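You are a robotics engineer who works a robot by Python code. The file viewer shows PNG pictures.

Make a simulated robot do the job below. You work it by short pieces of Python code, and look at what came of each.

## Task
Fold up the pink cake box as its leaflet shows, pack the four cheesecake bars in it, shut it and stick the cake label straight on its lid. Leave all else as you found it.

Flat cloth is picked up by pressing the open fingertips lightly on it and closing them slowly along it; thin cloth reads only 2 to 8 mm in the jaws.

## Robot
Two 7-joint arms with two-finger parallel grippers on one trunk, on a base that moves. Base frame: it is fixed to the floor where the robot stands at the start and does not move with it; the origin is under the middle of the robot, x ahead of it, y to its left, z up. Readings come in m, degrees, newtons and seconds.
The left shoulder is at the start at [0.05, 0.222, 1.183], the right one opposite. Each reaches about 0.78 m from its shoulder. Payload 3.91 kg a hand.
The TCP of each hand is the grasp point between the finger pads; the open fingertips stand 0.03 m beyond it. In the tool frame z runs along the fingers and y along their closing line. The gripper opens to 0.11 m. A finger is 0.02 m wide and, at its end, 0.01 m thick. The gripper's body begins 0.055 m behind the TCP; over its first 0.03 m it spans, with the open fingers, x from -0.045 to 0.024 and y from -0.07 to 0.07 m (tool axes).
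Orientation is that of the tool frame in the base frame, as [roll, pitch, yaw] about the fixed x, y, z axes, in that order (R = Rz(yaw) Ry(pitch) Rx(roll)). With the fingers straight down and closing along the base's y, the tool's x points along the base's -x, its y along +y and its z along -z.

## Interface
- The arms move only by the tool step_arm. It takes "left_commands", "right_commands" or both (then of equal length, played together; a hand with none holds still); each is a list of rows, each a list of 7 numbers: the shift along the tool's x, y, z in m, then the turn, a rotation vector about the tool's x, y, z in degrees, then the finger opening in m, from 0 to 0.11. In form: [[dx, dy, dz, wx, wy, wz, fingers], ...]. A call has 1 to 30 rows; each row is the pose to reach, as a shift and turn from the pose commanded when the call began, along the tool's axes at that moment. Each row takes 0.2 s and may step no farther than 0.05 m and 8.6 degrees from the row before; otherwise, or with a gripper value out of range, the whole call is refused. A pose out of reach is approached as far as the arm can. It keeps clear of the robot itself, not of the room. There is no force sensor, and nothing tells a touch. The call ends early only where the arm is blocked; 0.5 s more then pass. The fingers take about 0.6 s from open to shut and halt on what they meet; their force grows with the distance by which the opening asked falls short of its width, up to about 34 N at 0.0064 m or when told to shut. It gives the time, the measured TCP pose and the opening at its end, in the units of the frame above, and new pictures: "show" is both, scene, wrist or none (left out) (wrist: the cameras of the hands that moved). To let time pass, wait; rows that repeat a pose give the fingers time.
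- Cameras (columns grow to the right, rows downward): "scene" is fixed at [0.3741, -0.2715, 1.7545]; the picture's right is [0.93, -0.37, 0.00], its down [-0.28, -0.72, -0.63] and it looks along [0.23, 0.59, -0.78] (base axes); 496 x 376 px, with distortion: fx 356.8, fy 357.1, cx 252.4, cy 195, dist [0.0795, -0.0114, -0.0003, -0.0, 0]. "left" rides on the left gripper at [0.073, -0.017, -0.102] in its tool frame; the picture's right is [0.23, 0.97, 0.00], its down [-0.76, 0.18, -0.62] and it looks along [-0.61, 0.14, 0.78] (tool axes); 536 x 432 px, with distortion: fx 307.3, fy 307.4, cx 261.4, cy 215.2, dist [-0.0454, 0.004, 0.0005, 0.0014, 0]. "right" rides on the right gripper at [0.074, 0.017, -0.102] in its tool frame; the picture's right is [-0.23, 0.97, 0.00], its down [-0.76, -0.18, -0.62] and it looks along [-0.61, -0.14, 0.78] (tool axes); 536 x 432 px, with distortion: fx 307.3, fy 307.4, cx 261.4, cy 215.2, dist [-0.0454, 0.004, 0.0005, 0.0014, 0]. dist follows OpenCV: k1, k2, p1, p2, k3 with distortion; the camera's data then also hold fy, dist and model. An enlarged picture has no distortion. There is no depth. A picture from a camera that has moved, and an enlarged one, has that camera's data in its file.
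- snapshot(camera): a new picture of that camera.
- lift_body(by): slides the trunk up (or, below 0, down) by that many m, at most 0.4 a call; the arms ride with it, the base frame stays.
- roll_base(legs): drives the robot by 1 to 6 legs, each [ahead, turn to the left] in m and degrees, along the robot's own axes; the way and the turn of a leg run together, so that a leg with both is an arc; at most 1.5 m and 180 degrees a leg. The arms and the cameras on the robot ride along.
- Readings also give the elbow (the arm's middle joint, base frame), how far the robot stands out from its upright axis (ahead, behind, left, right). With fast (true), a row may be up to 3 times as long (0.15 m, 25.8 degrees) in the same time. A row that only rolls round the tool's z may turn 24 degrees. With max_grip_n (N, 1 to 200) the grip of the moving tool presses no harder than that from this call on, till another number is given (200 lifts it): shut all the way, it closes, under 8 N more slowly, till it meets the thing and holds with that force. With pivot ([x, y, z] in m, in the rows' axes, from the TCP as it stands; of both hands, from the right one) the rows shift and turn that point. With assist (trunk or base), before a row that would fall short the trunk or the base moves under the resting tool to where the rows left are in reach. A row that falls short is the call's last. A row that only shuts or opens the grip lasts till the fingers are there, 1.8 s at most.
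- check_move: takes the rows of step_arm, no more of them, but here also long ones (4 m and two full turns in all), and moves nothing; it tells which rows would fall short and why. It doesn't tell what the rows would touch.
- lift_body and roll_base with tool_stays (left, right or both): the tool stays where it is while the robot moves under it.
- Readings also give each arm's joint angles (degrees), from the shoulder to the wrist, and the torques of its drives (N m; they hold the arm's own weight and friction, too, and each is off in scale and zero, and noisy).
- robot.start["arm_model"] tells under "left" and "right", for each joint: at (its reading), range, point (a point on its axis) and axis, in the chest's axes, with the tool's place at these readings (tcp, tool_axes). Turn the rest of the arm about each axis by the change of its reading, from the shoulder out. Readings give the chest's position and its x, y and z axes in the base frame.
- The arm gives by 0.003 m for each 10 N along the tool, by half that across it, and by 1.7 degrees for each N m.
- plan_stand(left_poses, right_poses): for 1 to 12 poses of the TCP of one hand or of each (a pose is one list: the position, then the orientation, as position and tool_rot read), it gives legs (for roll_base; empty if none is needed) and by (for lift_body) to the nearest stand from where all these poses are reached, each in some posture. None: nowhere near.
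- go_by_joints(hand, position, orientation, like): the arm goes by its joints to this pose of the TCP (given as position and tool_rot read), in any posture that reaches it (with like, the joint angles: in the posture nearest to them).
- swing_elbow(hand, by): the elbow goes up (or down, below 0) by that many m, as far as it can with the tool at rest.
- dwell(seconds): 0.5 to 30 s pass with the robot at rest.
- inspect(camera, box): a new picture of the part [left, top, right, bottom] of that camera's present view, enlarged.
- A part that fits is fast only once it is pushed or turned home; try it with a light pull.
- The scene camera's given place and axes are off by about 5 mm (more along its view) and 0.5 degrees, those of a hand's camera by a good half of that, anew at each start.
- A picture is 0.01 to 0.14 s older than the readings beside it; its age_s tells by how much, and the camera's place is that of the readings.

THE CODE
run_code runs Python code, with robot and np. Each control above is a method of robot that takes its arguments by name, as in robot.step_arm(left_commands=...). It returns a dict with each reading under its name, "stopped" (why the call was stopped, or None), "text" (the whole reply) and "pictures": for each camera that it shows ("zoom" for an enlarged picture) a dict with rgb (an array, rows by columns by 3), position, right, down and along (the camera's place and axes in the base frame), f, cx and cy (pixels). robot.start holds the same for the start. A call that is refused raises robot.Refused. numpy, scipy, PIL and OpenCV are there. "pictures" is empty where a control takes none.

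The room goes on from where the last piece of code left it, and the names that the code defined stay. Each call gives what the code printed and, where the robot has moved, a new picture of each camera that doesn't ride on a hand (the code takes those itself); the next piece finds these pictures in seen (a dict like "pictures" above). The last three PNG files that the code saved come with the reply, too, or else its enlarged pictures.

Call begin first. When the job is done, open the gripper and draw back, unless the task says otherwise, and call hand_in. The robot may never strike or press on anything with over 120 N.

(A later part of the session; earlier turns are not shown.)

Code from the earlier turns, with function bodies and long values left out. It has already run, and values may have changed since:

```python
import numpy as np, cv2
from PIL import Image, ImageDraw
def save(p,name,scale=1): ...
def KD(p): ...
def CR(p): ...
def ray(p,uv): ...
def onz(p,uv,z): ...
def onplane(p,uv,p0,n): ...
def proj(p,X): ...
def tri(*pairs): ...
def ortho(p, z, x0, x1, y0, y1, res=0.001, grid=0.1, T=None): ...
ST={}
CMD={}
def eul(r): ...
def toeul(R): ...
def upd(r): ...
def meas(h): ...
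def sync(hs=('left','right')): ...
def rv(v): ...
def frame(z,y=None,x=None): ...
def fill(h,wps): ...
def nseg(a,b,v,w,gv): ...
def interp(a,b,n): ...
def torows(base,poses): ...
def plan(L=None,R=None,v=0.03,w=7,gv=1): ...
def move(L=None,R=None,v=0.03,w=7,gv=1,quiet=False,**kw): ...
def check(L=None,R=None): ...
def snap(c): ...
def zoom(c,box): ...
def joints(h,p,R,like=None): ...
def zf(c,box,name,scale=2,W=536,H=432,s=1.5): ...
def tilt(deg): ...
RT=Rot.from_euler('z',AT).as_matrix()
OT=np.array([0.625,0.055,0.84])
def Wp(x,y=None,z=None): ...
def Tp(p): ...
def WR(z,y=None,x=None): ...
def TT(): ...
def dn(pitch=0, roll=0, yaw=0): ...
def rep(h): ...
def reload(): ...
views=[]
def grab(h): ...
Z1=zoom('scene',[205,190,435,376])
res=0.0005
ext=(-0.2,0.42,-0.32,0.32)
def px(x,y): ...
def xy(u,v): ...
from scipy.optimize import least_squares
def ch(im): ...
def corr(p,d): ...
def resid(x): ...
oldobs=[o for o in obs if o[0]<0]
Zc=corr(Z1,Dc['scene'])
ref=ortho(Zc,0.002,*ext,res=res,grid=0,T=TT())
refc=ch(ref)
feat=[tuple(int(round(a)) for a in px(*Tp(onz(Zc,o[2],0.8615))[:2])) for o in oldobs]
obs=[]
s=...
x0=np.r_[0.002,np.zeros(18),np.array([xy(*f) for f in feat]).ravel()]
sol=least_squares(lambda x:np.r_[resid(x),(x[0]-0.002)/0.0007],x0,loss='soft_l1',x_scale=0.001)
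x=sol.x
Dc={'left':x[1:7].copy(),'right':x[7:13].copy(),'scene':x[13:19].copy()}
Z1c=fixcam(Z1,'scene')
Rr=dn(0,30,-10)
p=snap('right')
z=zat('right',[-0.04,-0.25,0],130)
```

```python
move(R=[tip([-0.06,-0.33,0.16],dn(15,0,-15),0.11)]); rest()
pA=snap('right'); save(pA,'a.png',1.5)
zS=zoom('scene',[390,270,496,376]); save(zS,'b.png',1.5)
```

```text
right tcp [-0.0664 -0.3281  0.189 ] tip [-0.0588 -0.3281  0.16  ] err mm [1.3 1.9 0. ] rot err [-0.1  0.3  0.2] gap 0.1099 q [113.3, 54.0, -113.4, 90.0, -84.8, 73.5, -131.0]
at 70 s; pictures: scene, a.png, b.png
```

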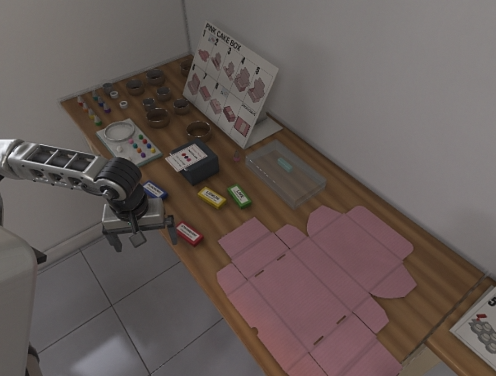

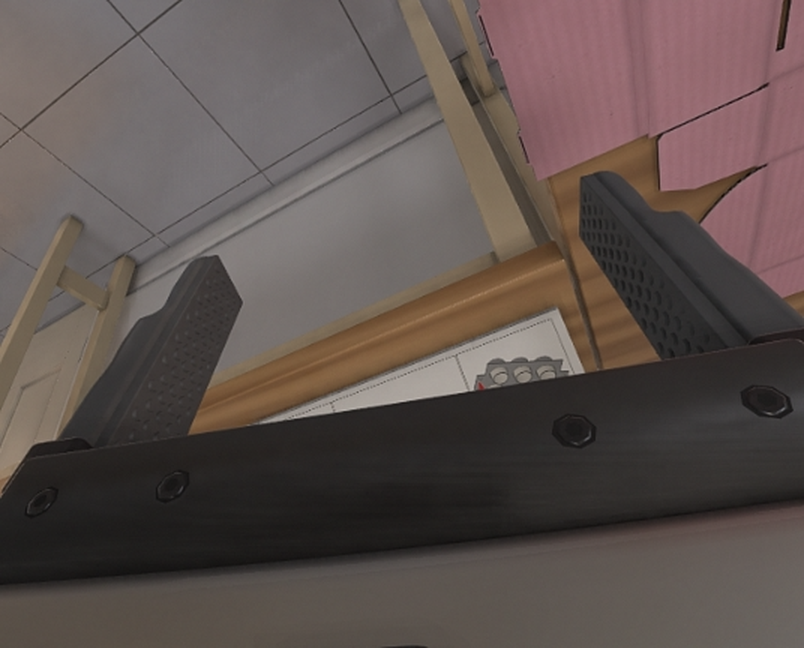

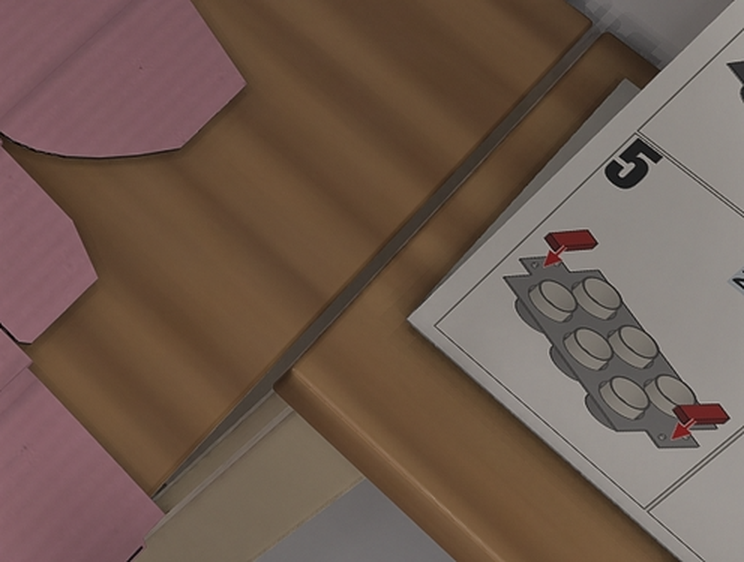

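```python
def T3(*pairs):
    X,e=tri(*[(p,np.array(uv,float)/s) for p,uv,s in pairs]); return Tp(X),e
print('leaflet corner',T3((pA,(557,307),1.5),(zS,(408,319),1.5)))
print('5',T3((pA,(487,391),1.5),(zS,(548,258),1.5)))
print('table corner',T3((pA,(562,256),1.5),(zS,(291,368),1.5)))
print(Z(zS,(291,368),0,1.5),Z(zS,(592,22),0,1.5),Z(zS,(608,32),0,1.5))
S=snap('scene'); save(top(S,0,-0.3,0.55,-0.4,1.0,res=0.0012,grid=0.1),'a.png')
```

```text
leaflet corner (array([ 0.237 , -0.2803,  0.0056]), [0.0014, 0.0014])
5 (array([ 0.266 , -0.3358,  0.058 ]), [0.0355, 0.0355])
table corner (array([ 0.1828, -0.2611, -0.0066]), [0.0012, 0.0012])
[ 0.1794 -0.262   0.    ] [ 0.4488 -0.2525  0.    ] [ 0.45   -0.2605  0.    ]
at 70 s; pictures: a.png
```

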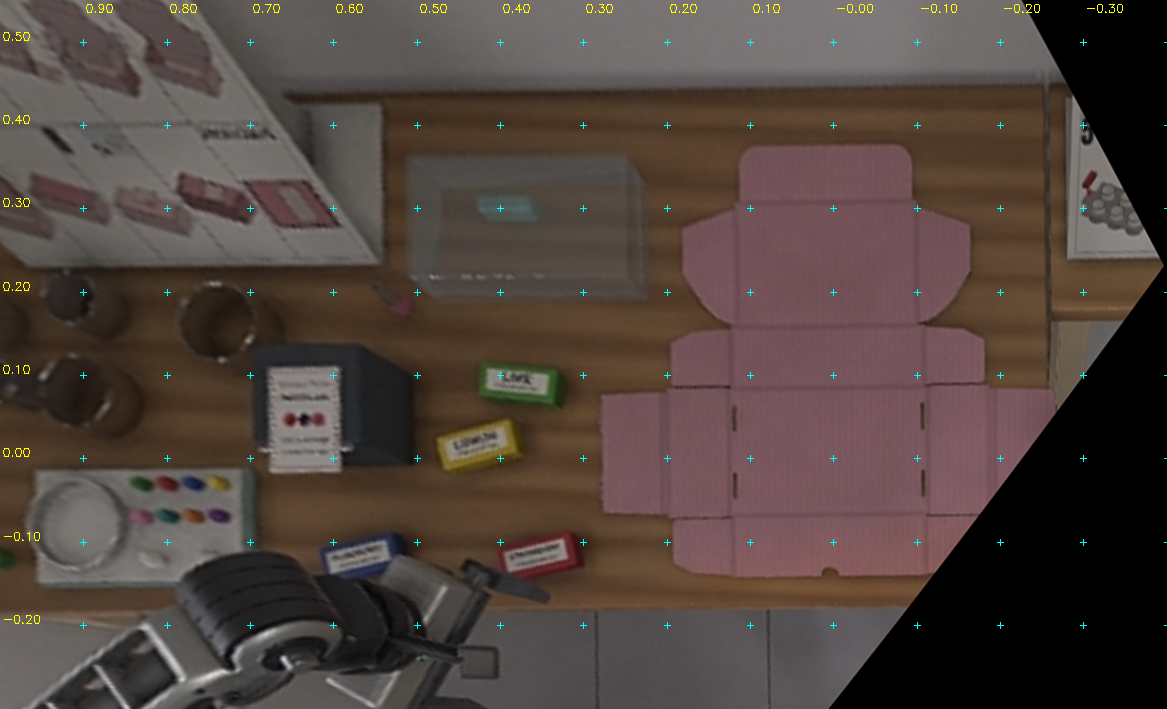

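```python
move(R=[tip([-0.2,-0.33,0.2],dn(0,0,-40),0.0)],L=[tip([-0.25,0.25,0.22],dn(0,0,60),0.04)])
r=upd(robot.roll_base(legs=[[0.06,0]])); sync(); print(ST['robot x, y, heading'],Tp(ST['chest position']))
S=snap('scene'); 
P=Wp(-0.05,0.2,0.17); d=P-S['position']; d/=np.linalg.norm(d); print(d@RT)
# tool z across the view
zt=np.array([0.55,-0.55,-0.3]); zt=RT@zt; zt-=d*np.dot(zt,d); zt/=np.linalg.norm(zt); print(zt@RT)
Ra=frame(zt,x=-d); Rb=frame(zt,y=d); Rc=frame(zt,y=-d)
for R_ in (Ra,Rb,Rc): check(L=[(P,R_)])
```

```text
left tcp [-0.2532  0.2517  0.2506] tip [-0.2532  0.2517  0.2206] err mm [-3.2  1.7  0.6] rot err [-0.1 -0.   0.3] gap 0.0404 q [131.4, 66.3, -112.9, 122.4, -68.4, 94.5, -66.0]
right tcp [-0.2    -0.3307  0.2298] tip [-0.2    -0.3306  0.1998] err mm [-0.  -0.7 -0.2] rot err [ 0.2 -0.1 -0.1] gap 0.0 q [124.0, 66.6, -112.5, 109.6, -74.7, 94.0, -99.0]
[0.1134, -0.1136, 16.9] [-0.5363 -0.0169  0.3244]
[ 0.3169  0.488  -0.8133]
[ 0.6127 -0.7599 -0.2172]
every row is in reach
every row is in reach
every row is in reach
at 73 s; pictures: scene
```

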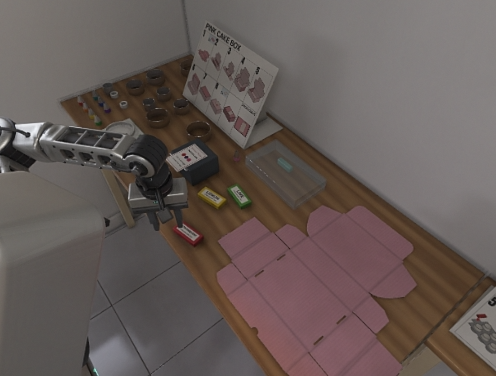

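```python
def toolview(h,plane,name):
    p,R=meas(h); T=np.eye(4); T[:3,3]=p
    T[:3,:3]=np.array([R[:,2],R[:,1],-R[:,0]]).T if plane=='zy' else np.array([R[:,2],R[:,0],R[:,1]]).T
    z=zat('scene',Tp(p-0.08*R[:,2]),170)
    im=ortho(z,0,-0.24,0.05,-0.13,0.13,res=0.0004,grid=0.02,T=T); save(im,name); return im
move(L=[(P,Ra,0.04)]); rest(); toolview('left','zy','a.png')
move(L=[(P,Rb,0.04)]); rest(); toolview('left','zx','b.png')
```

```text
left tcp [-0.0488  0.2001  0.1706] tip [-0.0305  0.1773  0.1641] err mm [1.2 0.1 0.6] rot err [ 0.1 -0.3 -0.2] gap 0.0404 q [71.0, 76.0, -90.3, 110.4, -0.1, 15.4, -138.6]
left tcp [-0.0487  0.2006  0.1702] tip [-0.0303  0.1778  0.1638] err mm [1.3 0.6 0.2] rot err [-0.  -0.2  0. ] gap 0.0404 q [14.3, 58.7, -17.3, 110.5, -70.4, 32.7, -172.6]
at 80 s; pictures: scene, a.png, b.png
```

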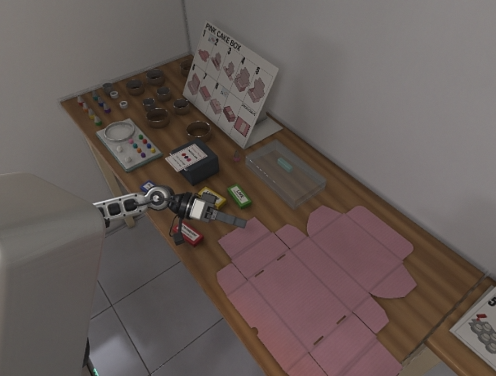

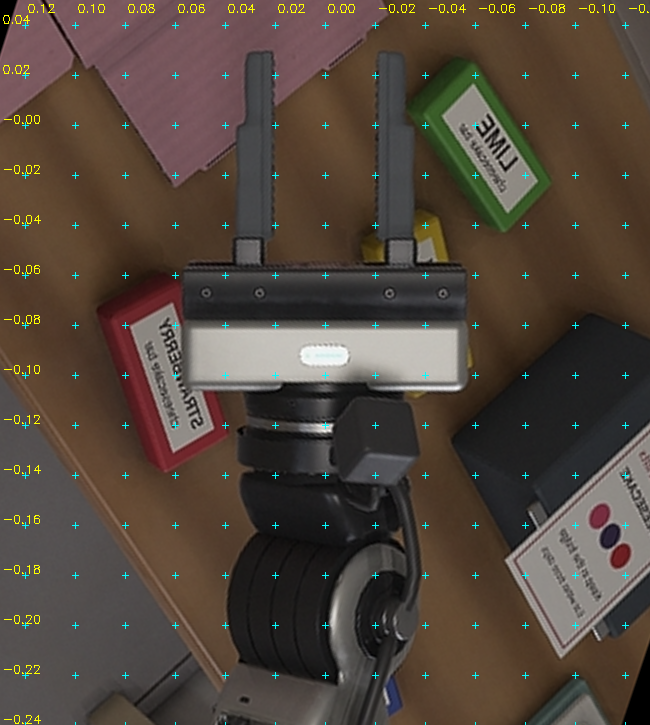

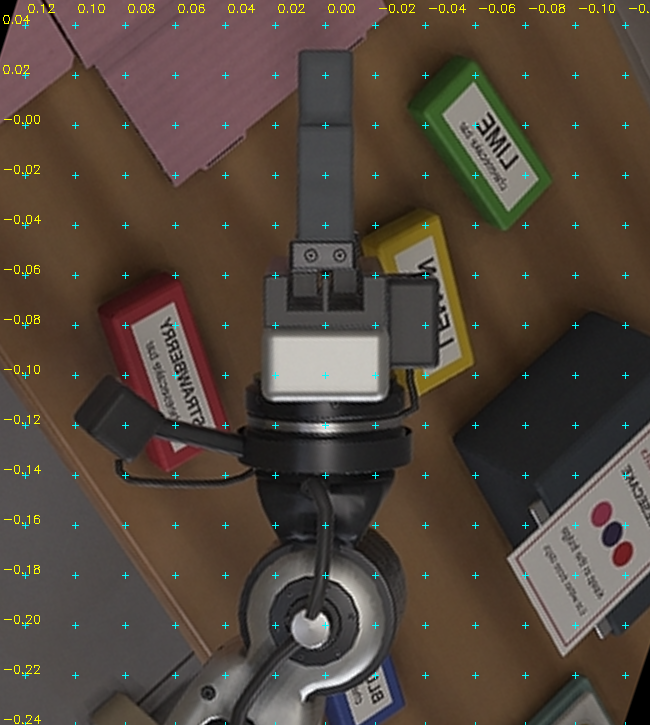

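```python
open('/workdir/b.py','w').write('''
HX,HY=0.076,0.1172
def _m(P,sx=1,sy=1): return [(x*sx,y*sy) for x,y in P]
PAN={'base':(None,None,[(-HX,-HY),(HX,-HY),(HX,HY),(-HX,HY)]),
 'F':('base',((-HX,0),(0,1)),[(-HX,-.1155),(-.149,-.1155),(-.149,-.011),(-.138,0),(-.149,.011),(-.149,.1155),(-HX,.1155)]),
 'B':('base',((HX,0),(0,-1)),[(HX,-.1155),(.150,-.1155),(.150,.1155),(HX,.1155)]),
 'lid':('B',((.150,0),(0,-1)),[(.150,-.1078),(.298,-.1078),(.298,.1078),(.150,.1078)]),
 'tuck':('lid',((.298,0),(0,-1)),[(.298,-.103),(.346,-.103),(.359,-.097),(.365,-.084),(.365,.084),(.359,.097),(.346,.103),(.298,.103)])}
for s,n in ((1,'L'),(-1,'R')):
    ear=[(.079,.1155),(.079,.187),(.133,.187),(.145,.163),(.148,.1155)]
    PAN['eF'+n]=('F',((0,s*.1155),(s,0)),_m(ear,-1,s))
    PAN['eB'+n]=('B',((0,s*.1155),(s,0)),_m(ear,1,s))
    PAN['fl'+n]=('lid',((0,s*.1078),(s,0)),_m([(.152,.1078),(.157,.125),(.172,.145),(.215,.172),(.269,.172),(.292,.1078)],1,s))
    PAN['s'+n]=('base',((0,s*HY),(s,0)),_m([(-.077,HY),(-.077,.1925),(.077,.1925),(.077,HY)],1,s))
    PAN['t'+n]=('s'+n,((0,s*.1925),(s,0)),_m([(-.073,.1925),(-.073,.1995),(.073,.1995),(.073,.1925)],1,s))
    PAN['i'+n]=('t'+n,((0,s*.1995),(s,0)),_m([(-.073,.1995),(-.07,.2705),(-.054,.2705),(-.054,.2745),(-.026,.2745),(-.026,.2705),(.026,.2705),(.026,.2745),(.054,.2745),(.054,.2705),(.07,.2705),(.073,.1995)],1,s))
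def bT(s):
    T=np.eye(4); T[:3,:3]=rv([0,0,s.get('yaw',0)])@rv([s.get('rx',0),s.get('ry',0),0]); T[:3,3]=[s['x'],s['y'],s.get('z',0)+0.0012]; return T
def pT(s,n):
    if n=='base': return bT(s)
    par,(o,a),_=PAN[n]; T=np.eye(4); R=rv(np.array([a[0],a[1],0.])*s.get(n,0)); o=np.array([o[0],o[1],0.])
    T[:3,:3]=R; T[:3,3]=o-R@o; return pT(s,par)@T
def pt(s,n,x,y,z=0):
    return (pT(s,n)@np.array([x,y,z,1.]))[:3]
def poly(s,n):
    T=pT(s,n); return np.array([(T@np.array([x,y,0,1.]))[:3] for x,y in PAN[n][2]])
def over(p,s,name=None,scale=2,only=None):
    im=np.array(Image.fromarray(p['rgb']).resize((int(p['rgb'].shape[1]*scale),int(p['rgb'].shape[0]*scale)),Image.LANCZOS))
    for n in (only or PAN):
        Q=poly(s,n); Q=np.vstack([Q,Q[:1]])
        for a,b in zip(Q[:-1],Q[1:]):
            k=max(2,int(np.linalg.norm(a-b)/0.004)); X=OT+np.linspace(a,b,k)@RT.T
            c=(X-p['position'])@CR(p); ok=(c[:,2]>0.01)&(np.hypot(c[:,0],c[:,1])<1.4*c[:,2])
            for (u,v),o in zip(proj(p,X),ok):
                if o and abs(u)<5000 and abs(v)<5000: cv2.circle(im,(int(round((u+.5)*scale-.5)),int(round((v+.5)*scale-.5))),1,(0,255,0),-1)
    if name: save(im,name)
    return im
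def _box(x,y,z,d=0.005):
    g=[np.linspace(a,b,max(2,int(np.ceil((b-a)/d))+1)) for a,b in (x,y,z)]
    P=np.stack(np.meshgrid(*g,indexing='ij'),-1).reshape(-1,3)
    on=np.zeros(len(P),bool)
    for i,(a,b) in enumerate((x,y,z)): on|=np.isclose(P[:,i],a)|np.isclose(P[:,i],b)
    return P[on]
def _cyl(r,z0,z1): return np.array([(r*np.cos(a),r*np.sin(a),z) for a in np.linspace(0,2*np.pi,40) for z in np.arange(z0,z1,0.006)])
def gparts(h,g):
    cy=-0.017 if h=='left' else 0.017; g=g/2
    D={}
    for s,n in ((1,'f+'),(-1,'f-')):
        a=np.vstack([_box((-.0105,.0105),(g,g+.0105),(0,.03),.003),_box((-.0105,.0105),(g,g+.0145),(-.055,0),.003)]); a[:,1]*=s; D[n]=a
    D['body']=np.vstack([_box((-.025,.025),(-.057,.057),(-.105,-.055)),_box((-.045,-.025),(-.03,.03),(-.096,-.06))])
    D['wrist']=_cyl(.038,-.23,-.105)
    D['cam']=np.vstack([_box((.066,.10),(cy-.017,cy+.017),(-.135,-.1)),_box((.03,.066),(cy-.005,cy+.005),(-.135,-.12))])
    return D
def gworld(h,pose):
    p,R,g=pose; return {k:(p+v@R.T-OT)@RT for k,v in gparts(h,g if g is not None else 0).items()}
from matplotlib.path import Path as _Path
''')
try:
    import matplotlib; print('mpl')
except Exception as e: print(e)
s=open('/workdir/b.py').read().replace("from matplotlib.path import Path as _Path\n","")
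s+='''
def pdist(s,n,X):
    T=pT(s,n); L=(X-T[:3,3])@T[:3,:3]; Q=np.array(PAN[n][2]); A=Q; B=np.roll(Q,-1,0); P=L[:,None,:2]
    t=np.clip(((P-A)*(B-A)).sum(-1)/((B-A)**2).sum(-1),0,1); d=np.linalg.norm(P-(A+t[...,None]*(B-A)),axis=-1).min(1)
    c=((A[:,1]>P[...,1])!=(B[:,1]>P[...,1]))&(P[...,0]<(B[:,0]-A[:,0])*(P[...,1]-A[:,1])/(B[:,1]-A[:,1]+1e-12)+A[:,0])
    d[c.sum(1)%2==1]=0
    return np.hypot(d,L[:,2])-0.001
OBS={'table':((-.183,.45),(-.258,1.3),(-.11,0)),'table2':((.175,.46),(-1,-.258),(-.11,0)),'leaf2':((.235,.45),(-.8,-.278),(0,.3)),'clear':((.185,.34),(.21,.48),(0,.055))}
def bdist(b,X):
    lo=np.array([a[0] for a in b]);hi=np.array([a[1] for a in b]); d=np.maximum(lo-X,X-hi)
    return np.linalg.norm(np.maximum(d,0),axis=1)+np.minimum(d.max(1),0)
def clear(h,pose,s=None,thr=0.006,other=None):
    G=gworld(h,pose); out=[]
    for k,X in G.items():
        for n,b in OBS.items():
            d=bdist(b,X).min()
            if d<thr: out.append('%s/%s %.1f'%(k,n,d*1000))
        if s is not None:
            for n in PAN:
                d=pdist(s,n,X).min()
                if d<thr: out.append('%s/%s %.1f'%(k,n,d*1000))
    if other is not None:
        from scipy.spatial import cKDTree
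        O=gworld('left' if h=='right' else 'right',other)
        for n,Y in O.items():
            t=cKDTree(Y)
            for k,X in G.items():
                d=t.query(X)[0].min()
                if d<0.015: out.append('%s/other.%s %.1f'%(k,n,d*1000))
    return out
'''
open('/workdir/b.py','w').write(s)
def reload():
    g=globals(); a,b=g['ST'],g['CMD']
    for f in 'hmb': exec(open('/workdir/%s.py'%f).read(),g)
    g['ST']=a; g['CMD']=b
reload()
B={'x':0.0087,'y':0.0046,'yaw':0.55}
over(Z1c,B,'a.png',2.5); B
move(L=[tip([-0.1,0.15,0.17],dn(10,-10,20),0.10)])
```

```text
No module named 'matplotlib'
left tcp [-0.1037  0.1565  0.1997] tip [-0.0986  0.1515  0.1706] err mm [1.5 1.3 0.6] rot err [ 0.4  0.1 -0.2] gap 0.1001 q [68.2, 44.7, -51.0, 113.6, -100.2, 103.8, -98.8]
at 83 s; pictures: scene, a.png
```

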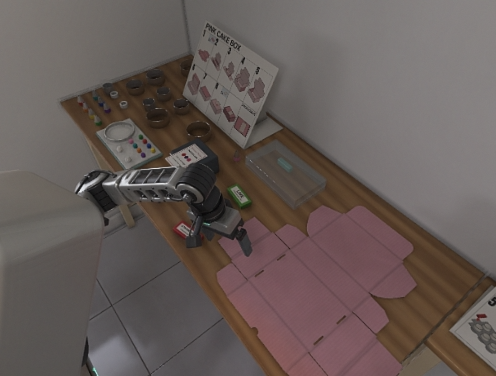

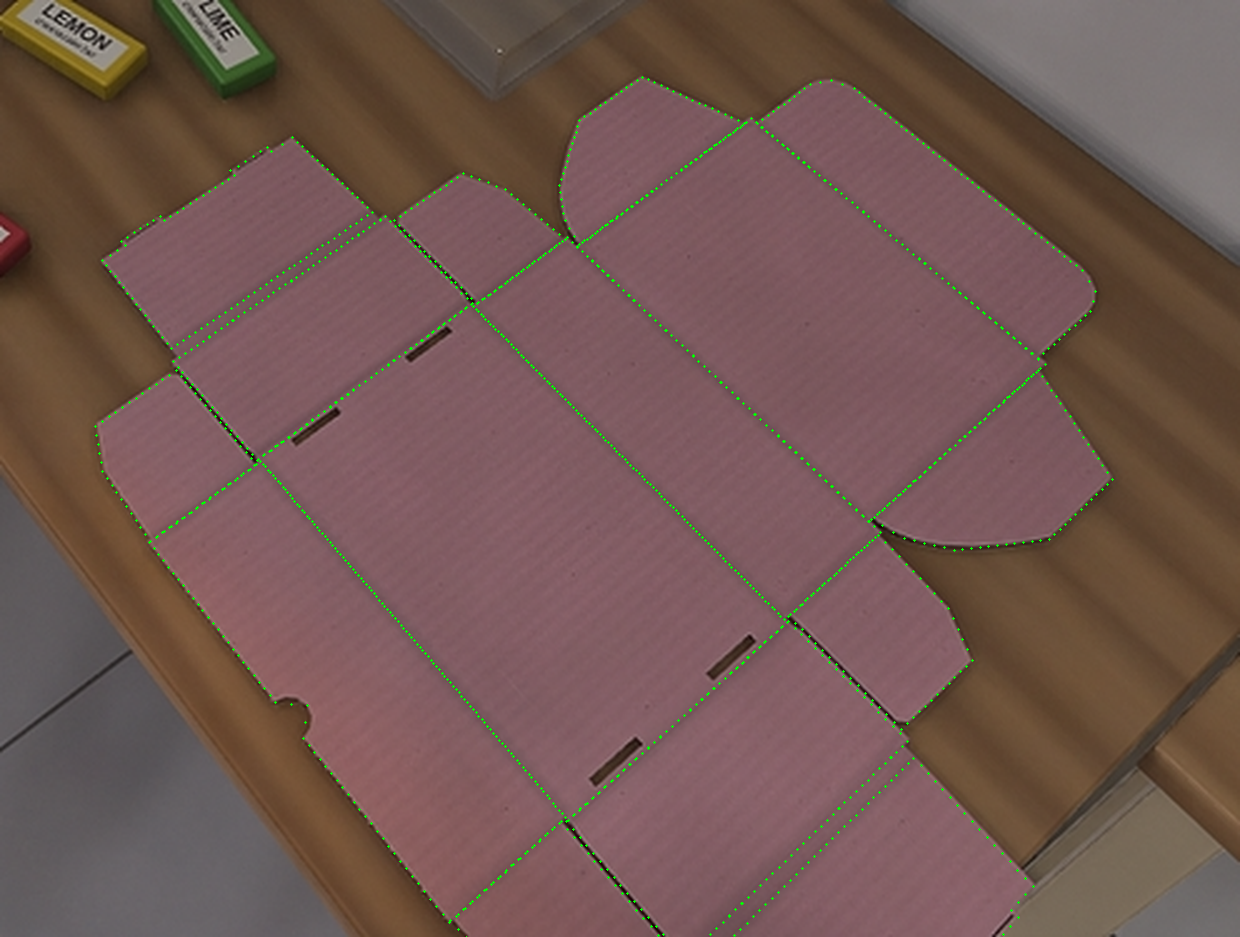

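```python
open('/workdir/m.py','a').write('''
def resync(h):
    # in free air only: take the measured pose as the commanded one
    rest(); sync([h])
def touch(h,P,R,g,z0,zmin,press=0.0025,step=0.0015):
    z=z0
    while z>zmin:
        move(**{h[0].upper():[tip([P[0],P[1],z],R,g)]},quiet=True); t=tippos(h)
        if t[2]-z>press: break
        z-=step
    print('touch cmd %.4f'%z,'tip',t); return z,t
''');reload()
Rh=dn(0,0,0)
move(L=[tip([0.034,0.0045,0.06],Rh,0.10),tip([0.034,0.0045,0.015],Rh,0.10)]); resync('left')
move(L=[tip([0.034,0.0045,0.010],Rh,0.10)])
zc,t=touch('left',[0.034,0.0045],Rh,0.10,0.005,-0.004,press=0.002)
move(L=[tip([0.034-0.03,0.0045-0.006,zc],Rh,0.10)],v=0.008)
p=snap('left'); B2=dict(B,x=B['x']-0.03,y=B['y']-0.006); over(p,B2,'a.png',1.5);
```

```text
left tcp [0.0355 0.0052 0.0446] tip [0.0355 0.0051 0.0146] err mm [ 1.5  0.7 -0.4] rot err [-0.2  0.1  0.2] gap 0.1001 q [74.9, -2.8, -74.9, 38.4, -111.5, 87.6, -140.4]
left tcp [0.0334 0.0044 0.0407] tip [0.0336 0.0045 0.0107] err mm [-0.6 -0.1  0.7] rot err [ 0.2 -0.4 -0.4] gap 0.1001 q [74.4, -2.2, -75.4, 39.6, -111.9, 87.2, -140.2]
touch cmd 0.0005 tip [0.0337 0.0064 0.0029]
left tcp [0.0037 0.0001 0.0325] tip [0.0039 0.0001 0.0025] err mm [-0.3  1.6  2. ] rot err [-0.  -0.4 -0.2] gap 0.1003 q [71.7, 3.1, -76.3, 53.5, -112.4, 88.7, -131.8]
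at 89 s; pictures: scene, a.png
```

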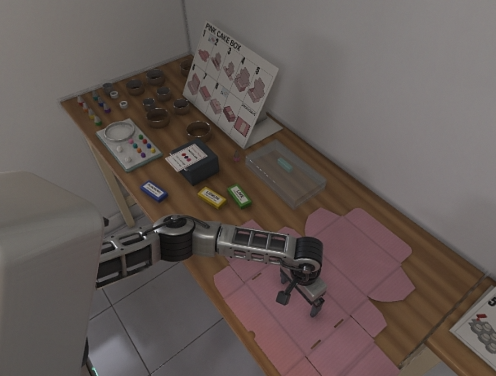

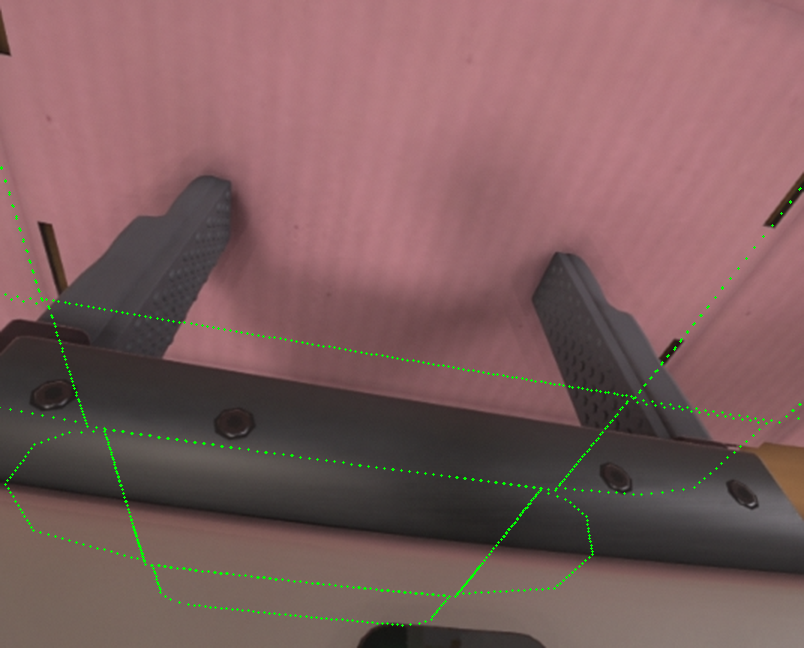

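```python
s=open('/workdir/b.py').read()
s+='''
from scipy.optimize import least_squares
from scipy.ndimage import map_coordinates
def edgepts(only=None,d=0.005):
    out=[]
    for n in (only or PAN):
        Q=np.array(PAN[n][2]); loops=[Q]
        if n=='base': loops+=[np.array([(a-.0155,b-.0025),(a+.0155,b-.0025),(a+.0155,b+.0025),(a-.0155,b+.0025)]) for a in (-.0403,.0403) for b in (-.1125,.1125)]
        for Q in loops:
            for a,b in zip(Q,np.roll(Q,-1,0)):
                L=np.linalg.norm(b-a); k=int(L/d)
                for t in (np.arange(k)+.5)/max(k,1): out.append((n,a+(b-a)*t,(b-a)/L))
    return out
def visible(s,p,X):
    o=Tp(p['position']); ok=np.ones(len(X),bool)
    for n in PAN:
        T=pT(s,n); lo=(o-T[:3,3])@T[:3,:3]; L=(X-T[:3,3])@T[:3,:3]
        with np.errstate(all='ignore'): t=lo[2]/(lo[2]-L[:,2])
        I=lo+(L-lo)*t[:,None]; far=(1-t)*np.linalg.norm(L-lo,axis=1)>0.006
        Q=np.array(PAN[n][2]); A=Q;B_=np.roll(Q,-1,0);P=I[:,None,:2]
        c=((A[:,1]>P[...,1])!=(B_[:,1]>P[...,1]))&(P[...,0]<(B_[:,0]-A[:,0])*(P[...,1]-A[:,1])/(B_[:,1]-A[:,1]+1e-12)+A[:,0])
        ok&=~((c.sum(1)%2==1)&(t>0)&far)
    return ok
def pinkness(im):
    f=im.astype(np.float32)+4; 
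    return cv2.GaussianBlur(((f[...,0]-f[...,1])/f[...,0]>0.13)&(f[...,2]>0.86*f[...,1])&(f[...,0]>45),(0,0),1) if False else (((f[...,0]-f[...,1])/f[...,0]>0.13)&(f[...,2]>0.86*f[...,1])&(f[...,0]>45)).astype(np.float32)
def efit(s,pics,keys,rads=(0.008,0.004,0.002,0.0015),only=None,verbose=True):
    s=dict(s); E=edgepts(only); names=sorted(set(e[0] for e in E)); idx=np.array([names.index(e[0]) for e in E])
    L0=np.array([[*e[1],0,1] for e in E]); L1=np.array([[*(e[1]+0.001*e[2]),0,1] for e in E])
    def XX(s,L): 
        Ts=np.array([pT(s,n) for n in names]); return np.einsum('nij,nj->ni',Ts[idx],L)[:,:3]
    sc=np.array([0.001 if k in 'xyz' else 1. for k in keys])
    for rad in rads:
        M=[]
        for p in pics:
            im=cv2.GaussianBlur(np.log(p['rgb'].astype(np.float32)+25),(0,0),0.8); pk=pinkness(p['rgb']); H,W=pk.shape
            X=XX(s,L0); Xb=OT+X@RT.T; c=(Xb-p['position'])@CR(p); u=proj(p,Xb); u1=proj(p,OT+XX(s,L1)@RT.T)
            t=u1-u; t/=np.linalg.norm(t,axis=1)[:,None]+1e-9; nn=np.c_[-t[:,1],t[:,0]]
            ok=visible(s,p,X)&(c[:,2]>0.02)&(np.hypot(c[:,0],c[:,1])<1.3*c[:,2])&(u[:,0]>4)&(u[:,0]<W-5)&(u[:,1]>4)&(u[:,1]<H-5)
            for i in np.where(ok)[0]:
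                m=p['f']/c[i,2]; r=max(2,int(rad*m)); ts=np.arange(-r-2,r+2.01,0.5); q=u[i]+ts[:,None]*nn[i]
                pr=np.stack([map_coordinates(im[...,k],[q[:,1],q[:,0]],order=1,mode='nearest') for k in range(3)],1)
                g=np.linalg.norm(pr[8:]-pr[:-8],axis=1) if False else np.linalg.norm(pr[6:-2]-pr[2:-6],axis=1)
                pp=map_coordinates(pk,[q[:,1],q[:,0]],order=1,mode='nearest'); g=g*(np.maximum(pp[8:],pp[:-8])>0.5)
                j=np.argmax(g*(1-0.3*np.abs(ts[4:-4])/r))
                if g[j]>0.10: M.append((p,i,q[j+4],nn[i],m))
        def res(x):
            s2=dict(s); s2.update({k:s.get(k,0)+a for k,a in zip(keys,x*sc)}); X=OT+XX(s2,L0)@RT.T; out=[]
            for p in pics:
                mm=[m for m in M if m[0] is p]
                if not mm: continue
                u=proj(p,X[[m[1] for m in mm]]); out+=list(((u-np.array([m[2] for m in mm]))*np.array([m[3] for m in mm])).sum(1)/np.array([m[4] for m in mm])*1000)
            return np.r_[out,x*0.05]
        so=least_squares(res,np.zeros(len(keys)),loss='cauchy',f_scale=max(0.7,rad*300))
        s.update({k:float(s.get(k,0)+a) for k,a in zip(keys,so.x*sc)})
    if verbose: print({k:round(s[k],4 if k in 'xyz' else 1) for k in keys},'n',len(M),'med %.2f'%np.median(np.abs(so.fun)))
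    return s
def pfit(s,obs,keys):
    # obs: (pic, scale, panel, (x,y), (u,v))
    s=dict(s); sc=np.array([0.001 if k in 'xyz' else 1. for k in keys])
    def res(x):
        s2=dict(s); s2.update({k:s.get(k,0)+a for k,a in zip(keys,x*sc)})
        return np.r_[np.concatenate([(proj(p,Wp(pt(s2,n,*l)))[0]+.5)*k-.5-np.array(uv) for p,k,n,l,uv in obs]),x*0.01]
    so=least_squares(res,np.zeros(len(keys))); s.update({k:float(s.get(k,0)+a) for k,a in zip(keys,so.x*sc)})
    print({k:round(s[k],4 if k in 'xyz' else 1) for k in keys},'res',np.round(so.fun[:-len(keys)],1)); return s
'''
open('/workdir/b.py','w').write(s); reload()
print(efit(B,[Z1c],['x','y','yaw']))
z=zoom('scene',[205,190,435,376])
B2=efit(B2,[z],['x','y','yaw'],rads=(0.015,0.008,0.004,0.002)); over(z,B2,'a.png',2);
```

```text
{'x': 0.0092, 'y': 0.0051, 'yaw': 0.6} n 745 med 0.61
{'x': 0.009193678276451588, 'y': 0.005124617667646267, 'yaw': 0.6293960640511249}
{'x': -0.0022, 'y': 0.0025, 'yaw': 0.6} n 642 med 0.54
at 89 s; pictures: a.png
```

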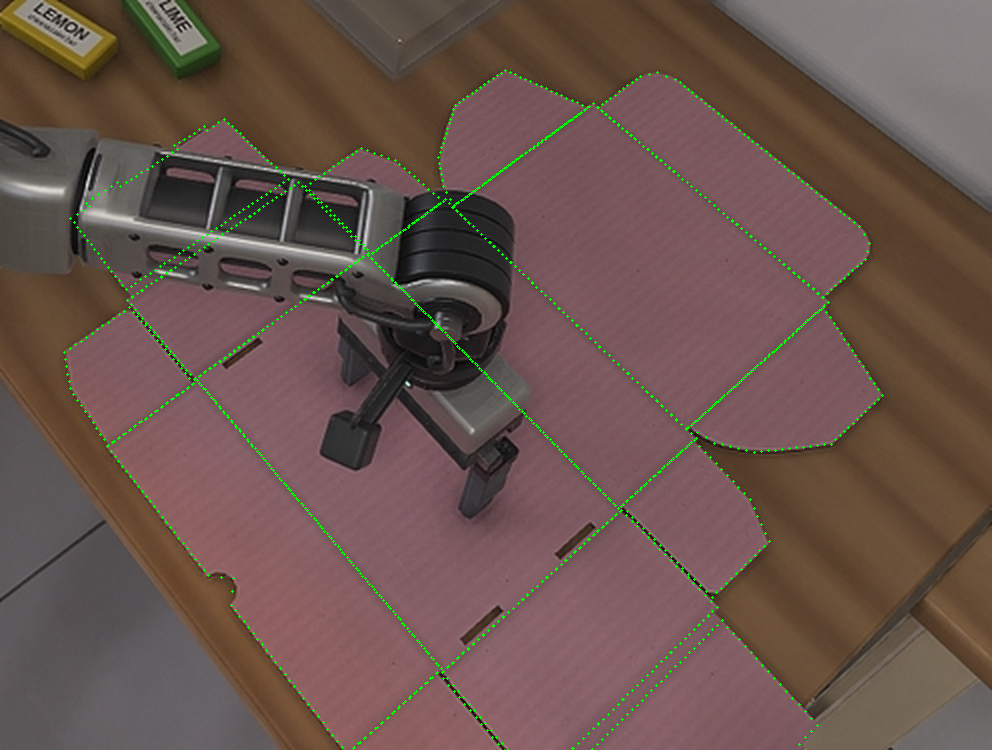

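```python
B=B2; t0=tippos('left')
move(L=[tip([0.004,-0.0015,-0.002],Rh,0.10)]); print(ST['left_joint torques'])
move(L=[tip([-0.026,-0.0075,-0.002],Rh,0.10)],v=0.005); print(ST['left_joint torques'])
z=zoom('scene',[205,190,435,376])
B=efit(dict(B,x=B['x']-0.02),[z],['x','y','yaw'],rads=(0.02,0.015,0.008,0.004,0.002)); over(z,B,'a.png',2);
```

```text
left tcp [ 0.0031 -0.0002  0.0325] tip [ 0.0033 -0.0002  0.0025] err mm [-0.9  1.3  4.5] rot err [-0.  -0.4 -0.3] gap 0.1003 q [71.7, 3.1, -76.3, 53.6, -112.4, 88.7, -131.8]
[8.22, -2.75, 0.67, 2.25, 0.43, 0.07, -0.11]
left tcp [-0.026  -0.005   0.0326] tip [-0.0256 -0.005   0.0026] err mm [0.  2.5 4.6] rot err [-0.  -0.7 -0.1] gap 0.1003 q [70.1, 6.5, -77.1, 64.5, -112.9, 90.2, -124.7]
[7.01, -2.76, 0.64, 2.52, 0.97, 0.43, -0.07]
{'x': -0.023, 'y': -0.0019, 'yaw': 0.6} n 639 med 0.57
at 91 s; pictures: scene, a.png
```

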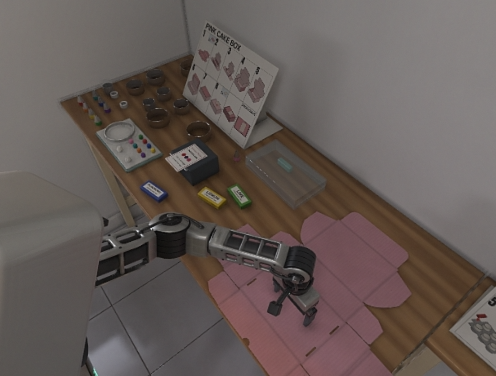

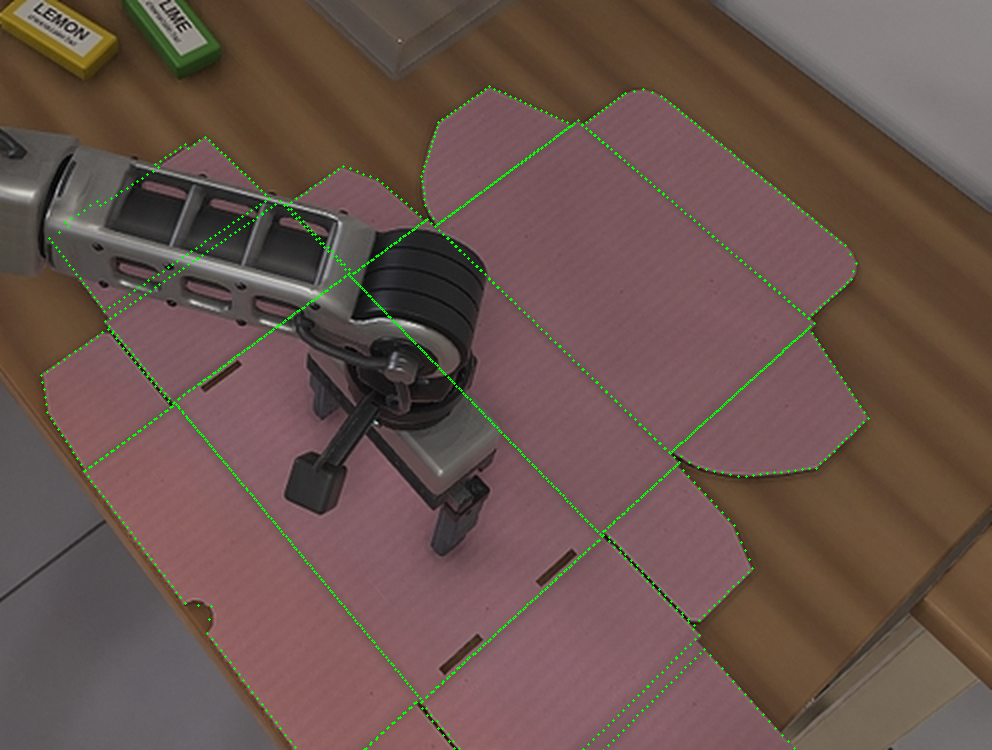

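```python
y0=B['y']
move(L=[tip([-0.026,-0.005,0.012],Rh),tip([0.015,y0,0.012],Rh),tip([0.015,y0,0.004],Rh),tip([0.015,y0,-0.002],Rh)],v=0.02)
move(L=[tip([-0.06,y0-0.012,-0.002],Rh,0.10)],v=0.005); print(ST['left_joint torques'])
z=zoom('scene',[175,190,405,376])
B=efit(dict(B,x=B['x']-0.058,y=B['y']-0.01),[z],['x','y','yaw'],rads=(0.02,0.015,0.008,0.004,0.002)); over(z,B,'a.png',2);
```

```text
left tcp [ 0.0162 -0.0011  0.033 ] tip [ 0.0164 -0.0011  0.003 ] err mm [1.2 0.7 5. ] rot err [-0.  -0.3 -0.3] gap 0.1 q [72.9, 0.5, -77.0, 47.4, -111.3, 87.5, -135.1]
left tcp [-0.058  -0.0115  0.0335] tip [-0.0577 -0.0115  0.0035] err mm [2.  2.4 5.5] rot err [-0.  -0.5 -0.2] gap 0.1003 q [67.8, 9.1, -77.0, 74.7, -114.1, 92.4, -117.8]
[7.12, -2.11, 0.99, 2.86, 0.98, 0.36, -0.05]
{'x': -0.0713, 'y': -0.0098, 'yaw': 0.6} n 565 med 0.54
at 97 s; pictures: scene, a.png
```

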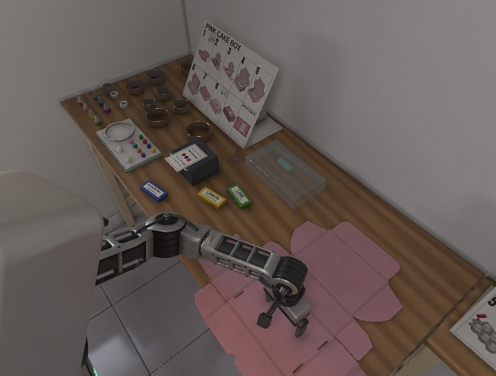

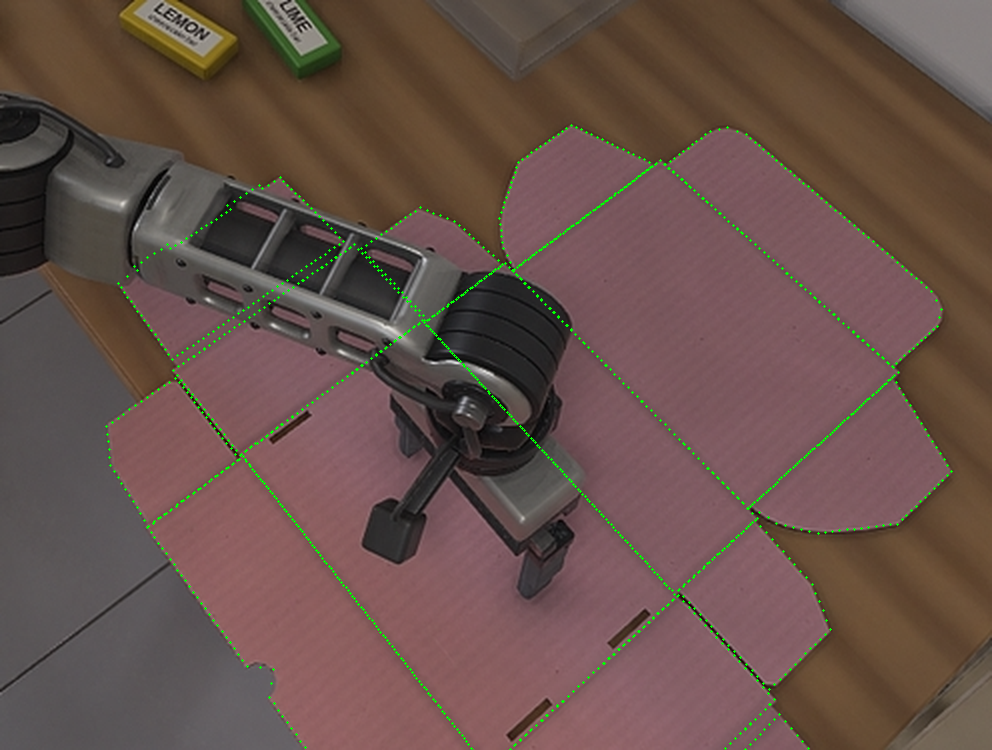

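```python
move(L=[tip([-0.078,y0-0.015,-0.002],Rh,0.10)],v=0.005)
z=zoom('scene',[175,190,405,376])
B=efit(dict(B,x=B['x']-0.013,y=B['y']-0.002),[z],['x','y','yaw'])
s=open('/workdir/b.py').read()
s+='''
def push(s,n,xy,R,g=0.0,side=-1,gap=0.0,finger=0):
    # fingertip(s) touching panel n at local xy; side -1: outer (under) face. finger 0: both, +1/-1: that finger alone
    T=pT(s,n); N=T[:3,2]*side; c=(T@np.array([xy[0],xy[1],0,1.]))[:3]; Rt=RT.T@R
    if finger==0: cen=np.array([0,0,.03]); hw=g/2+.0105
    else: cen=np.array([0,finger*(g/2+.00525),.03]); hw=.00525
    sup=abs(Rt[:,0]@N)*.0105+abs(Rt[:,1]@N)*hw
    return (Wp(c+N*(sup+0.0012+gap))-R@cen,R,g)
def hz(az,el,cam='up',roll=0):
    # tool pointing to azimuth az (0 ahead, 90 left), el degrees below level; roll about its z from camera-up
    a,e=np.radians([az,el]); z=np.array([np.cos(a)*np.cos(e),np.sin(a)*np.cos(e),-np.sin(e)])
    x=np.array([np.cos(a)*np.sin(e),np.sin(a)*np.sin(e),np.cos(e)])
    return WR(z,x=x)@rv([0,0,roll])
def simq(h,poses,q0=None):
    q=np.array(q0 if q0 is not None else ST[h+'_joint angles']); out=[]
    for p in poses:
        q,e=ik(h,p[0],p[1],q,center=0.1); out.append((np.round(q),round(e,4)))
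    return out
'''
open('/workdir/b.py','w').write(s); reload()
Rp=hz(25,5)
def fpose(th,gap=0,R=None): return push(dict(B,F=th),'F',(-0.076-0.056,-0.045),Rp if R is None else R,gap=gap)
for th in [0,20,45,70,90,110,130,140]:
    P_=fpose(th); print(th,Tp(P_[0]+0.03*Rp[:,2]),clear('right',P_,dict(B,F=th),other=CMD['left']))
P0=fpose(0,0.015); iks('right',P0[0],P0[1]); P1=fpose(130); iks('right',P1[0],P1[1]); rep('right')
```

```text
left tcp [-0.076  -0.0158  0.033 ] tip [-0.0756 -0.0158  0.003 ] err mm [2.  1.1 5. ] rot err [-0.  -0.6 -0.3] gap 0.1004 q [67.0, 10.2, -77.5, 79.4, -114.4, 93.2, -114.3]
{'x': -0.083, 'y': -0.0121, 'yaw': 0.5} n 563 med 0.60
0 [-0.2146 -0.0583 -0.0105] ['f+/F -0.9', 'f-/F -0.9']
20 [-0.2156 -0.0583  0.0083] ['f+/F 0.2', 'f-/F 1.7']
45 [-0.2068 -0.0582  0.0321] ['f+/F 0.2', 'f-/F 3.3']
70 [-0.1868 -0.058   0.0505] ['f+/F 0.2', 'f-/F 4.3']
90 [-0.1649 -0.0578  0.0572] ['f+/F 0.2', 'f-/F 4.5']
110 [-0.147  -0.0577  0.0566] ['f+/F 0.2', 'f-/F 4.3']
130 [-0.1307 -0.0575  0.0509] ['f+/F 0.2', 'f-/F 3.5']
140 [-0.123  -0.0575  0.046 ] ['f+/F 0.2', 'f-/F 3.0']
   [ -3.  40. -72. 114. -87. -49. -75.] margin 30 elbow [-0.49 -0.41  0.08]
   [ -26.   28.  -44.  114. -105.  -26.  -71.] margin 30 elbow [-0.59 -0.36  0.08]
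   [ -8.  38. -66. 114.  90.  45. 105.] margin 30 elbow [-0.51 -0.41  0.08]
   [-44.  -5. -14. 115. 117. -18.  46.] margin 18 elbow [-0.68 -0.21  0.1 ]
   [ -44.   -5.  -14.  114.  -63.   19. -134.] margin 18 elbow [-0.68 -0.21  0.1 ]
   [ -41.    6.  -22.  114.  -23.   10. -168.] margin 4 elbow [-0.66 -0.26  0.09]
   [ -18.   19.  -33.  124.  -39.  -18. -136.] margin 20 elbow [-0.56 -0.32  0.05]
   [  -4.   34.  -50.  124.  -57.  -33. -105.] margin 20 elbow [-0.49 -0.39  0.07]
   [  62.   36. -125.  124.  -50.  -80.  -67.] margin 20 elbow [-0.27 -0.4   0.2 ]
   [  2.  37. -58. 124. 121.  39.  81.] margin 20 elbow [-0.46 -0.41  0.08]
   [-30.  -7. -15. 124.  44. -20. 123.] margin 16 elbow [-0.61 -0.2   0.06]
   [ -30.   -8.  -14.  124. -135.   20.  -59.] margin 15 elbow [-0.61 -0.19  0.06]
right tcp [-0.1394 -0.3288  0.2305] tip [-0.1394 -0.3287  0.2005] err mm [-1.1 -0.9  1.6] rot err [0.1 0.1 0. ] gap 0.0 q [123.8, 66.5, -112.6, 109.6, -74.7, 93.9, -99.0]
at 98 s; pictures: scene, 143_zoom.png
```

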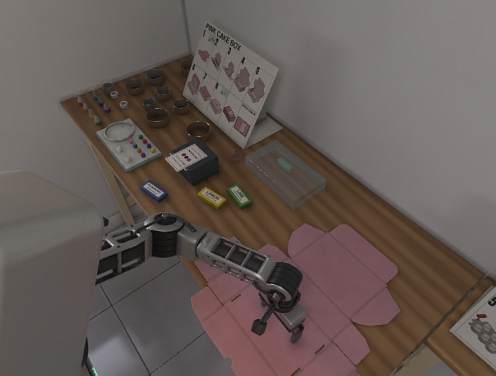

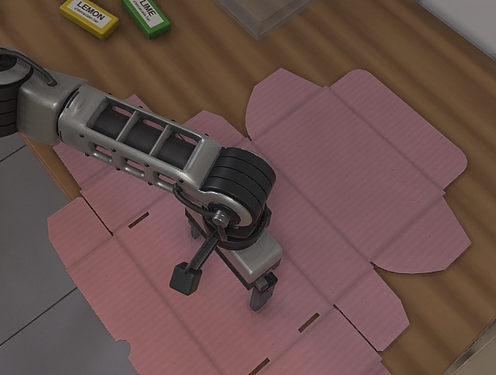

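```python
way=[tip([-0.2,-0.28,0.17],hz(25,90)),tip([-0.24,-0.2,0.10],hz(25,45)),tip([-0.25,-0.10,0.0],Rp),tip([-0.24,-0.06,-0.025],Rp),P0]
check(R=way+[fpose(t) for t in (0,45,90,135)])
```

```text
right hand would fall short: row 2, 3, 4, 5, 6, 7, 8, 9 (row 2: joint 4 at its end (1 is at the shoulder); short by 0.077 m and 34.0 degrees; another posture of the arm reaches the last pose; with assist the robot looks for a place from which the rows are in reach)
at 98 s; pictures: scene
```

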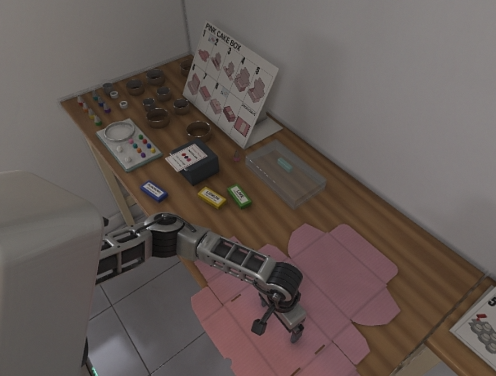

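```python
way=[tip([-0.12,-0.34,0.15],hz(25,90)),tip([-0.10,-0.34,0.10],hz(25,45)),tip([-0.15,-0.32,0.06],Rp),tip([-0.255,-0.22,0.04],Rp),tip([-0.26,-0.08,-0.025],Rp),P0]
check(R=way+[fpose(t) for t in (0,45,90,135)])
for p in plan(R=way,v=0.04,w=15)['right']:
    c=clear('right',p,B,thr=0.01)
    if c: print(Tp(p[0]),c)
```

```text
right hand would fall short: row 3, 4, 5, 6, 7, 8, 9, 10 (row 3: joint 3, 5 at its end (1 is at the shoulder); short by 0.036 m and 20.0 degrees; another posture of the arm reaches the last pose; with assist the robot looks for a place from which the rows are in reach)
at 98 s; pictures: scene
```

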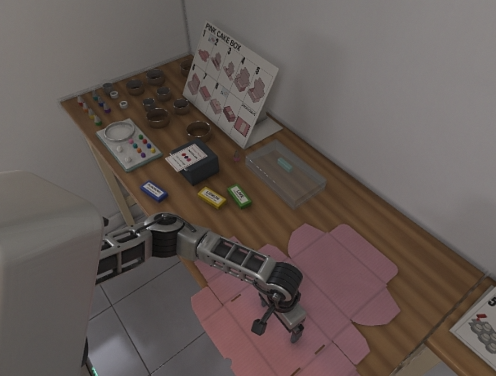

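```python
Q=tip([-0.12,-0.36,0.10],Rp); iks('right',Q[0],Q[1])
joints('right',Q[0],Q[1],like=[20,55,-60,120,-70,-45,-90])
way=[tip([-0.17,-0.33,0.05],Rp),tip([-0.255,-0.22,0.035],Rp),tip([-0.26,-0.08,-0.025],Rp),P0]
check(R=way+[fpose(t) for t in (0,45,90,135)])
```

```text
[-20.  14.  38. 117. -85.  55. -65.] margin 27 elbow [-0.57 -0.32  0.05]
   [-15. 100. -42. 117. -98. -50.  -9.] margin 27 elbow [-0.46 -0.53  0.36]
   [-13.   6.  43. 117.  89. -65. 115.] margin 27 elbow [-0.54 -0.28  0.04]
   [-42.  47.  24. 117. -36.  20. -96.] margin 24 elbow [-0.6  -0.46  0.17]
   [ -51.   60.   22.  117.   16.   18. -141.] margin 15 elbow [-0.58 -0.5   0.22]
   [ -60.   69.   24.  117. -135.  -23.   14.] margin 6 elbow [-0.56 -0.52  0.26]
right tcp [-0.1474 -0.3719  0.1031] tip [-0.1203 -0.3592  0.1004] err mm [0. 0. 0.] rot err [0. 0. 0.] gap 0.0 q [-43.5, 49.1, 23.8, 117.0, -28.8, 18.9, -101.5]
right hand would fall short: row 3, 4, 5, 6, 7, 8 (row 3: the arm would meet the robot's body; short by 0.051 m and 0.0 degrees; another posture of the arm reaches the last pose; with assist the robot looks for a place from which the rows are in reach)
at 104 s; pictures: scene
```

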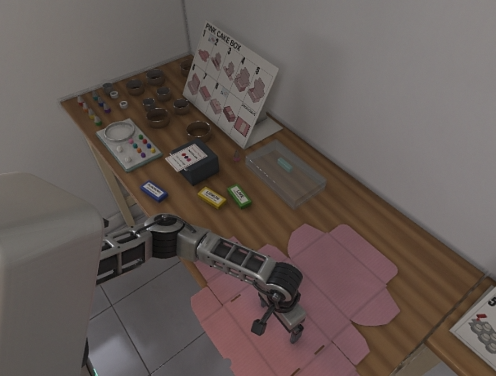

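```python
Rp=hz(42,8)
def fpose(th,gap=0,R=None): return push(dict(B,F=th),'F',(-0.076-0.054,-0.045),Rp if R is None else R,gap=gap)
for th in [0,20,45,70,90,110,130,140]:
    P_=fpose(th); print(th,Tp(P_[0]+0.03*Rp[:,2]),clear('right',P_,dict(B,F=th),other=CMD['left']))
P0=fpose(0,0.015)
way=[tip([-0.17,-0.33,0.05],Rp),tip([-0.22,-0.30,0.02],Rp),tip([-0.225,-0.26,-0.03],Rp),tip([-0.222,-0.15,-0.028],Rp),P0]
check(R=way+[fpose(t) for t in (0,45,90,135)])
for p in plan(R=way,v=0.02,w=15)['right']:
    c=clear('right',p,B,thr=0.01)
    if c: print(Tp(p[0]),c)
```

```text
0 [-0.2126 -0.0583 -0.0104] ['f+/F -1.0', 'f-/F -0.9']
20 [-0.214  -0.0583  0.0068] ['f+/F 0.2', 'f-/F 2.6']
45 [-0.2068 -0.0582  0.0293] ['f+/F 0.2', 'f-/F 5.1']
70 [-0.1886 -0.0581  0.0477] ['f+/F 0.2']
90 [-0.1678 -0.0579  0.0552] ['f+/F 0.2']
110 [-0.1497 -0.0577  0.0555] ['f+/F 0.2']
130 [-0.1333 -0.0576  0.0505] ['f+/F 0.2', 'f-/F 5.5']
140 [-0.1255 -0.0575  0.0458] ['f+/F 0.2', 'f-/F 4.7']
every row is in reach
[-0.2365 -0.0965 -0.0217] ['body/eFR 9.6']
[-0.2346 -0.0782 -0.0212] ['f+/F 9.5', 'body/eFR 6.4']
at 104 s; pictures: scene
```

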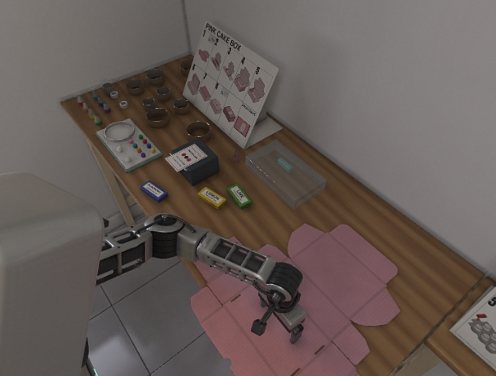

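```python
move(R=way)
move(R=[fpose(t) for t in (0,10,20,30,40,50)],v=0.01)
z=zoom('scene',[175,190,405,376]); Bt=efit(dict(B,F=50),[z],['x','y','yaw','F','eFL']); over(z,Bt,'a.png',1.6)
move(R=[fpose(t) for t in (40,30,20,10)]+[fpose(0,0.008)],v=0.01); rest(1)
z=zoom('scene',[175,190,405,376]); save(z,'b.png',1.6); p=snap('right'); save(p,'c.png',1.5)
```

```text
right tcp [-0.2342 -0.0771 -0.0194] tip [-0.2119 -0.0574 -0.0233] err mm [0.4 1.1 1.8] rot err [ 0.3 -0.4 -0.5] gap 0.0 q [-29.9, 25.9, -26.7, 117.1, -55.6, 7.6, -118.8]
right tcp [-0.2251 -0.0776  0.0356] tip [-0.203  -0.0578  0.0313] err mm [ 1.   0.5 -2.1] rot err [-0.   0.4 -0.1] gap 0.0 q [-18.7, 41.9, -39.8, 128.9, -48.6, -11.5, -113.7]
{'x': -0.0828, 'y': -0.0112, 'yaw': 0.3, 'F': 40.1, 'eFL': 1.8} n 656 med 0.66
right tcp [-0.2335 -0.0793 -0.0132] tip [-0.2113 -0.0595 -0.0173] err mm [ 1.1 -1.1  1. ] rot err [ 0.2 -0.1 -0.2] gap 0.0 q [-29.1, 28.1, -28.0, 118.6, -57.1, 5.5, -115.7]
at 112 s; pictures: scene, a.png, b.png, c.png
```

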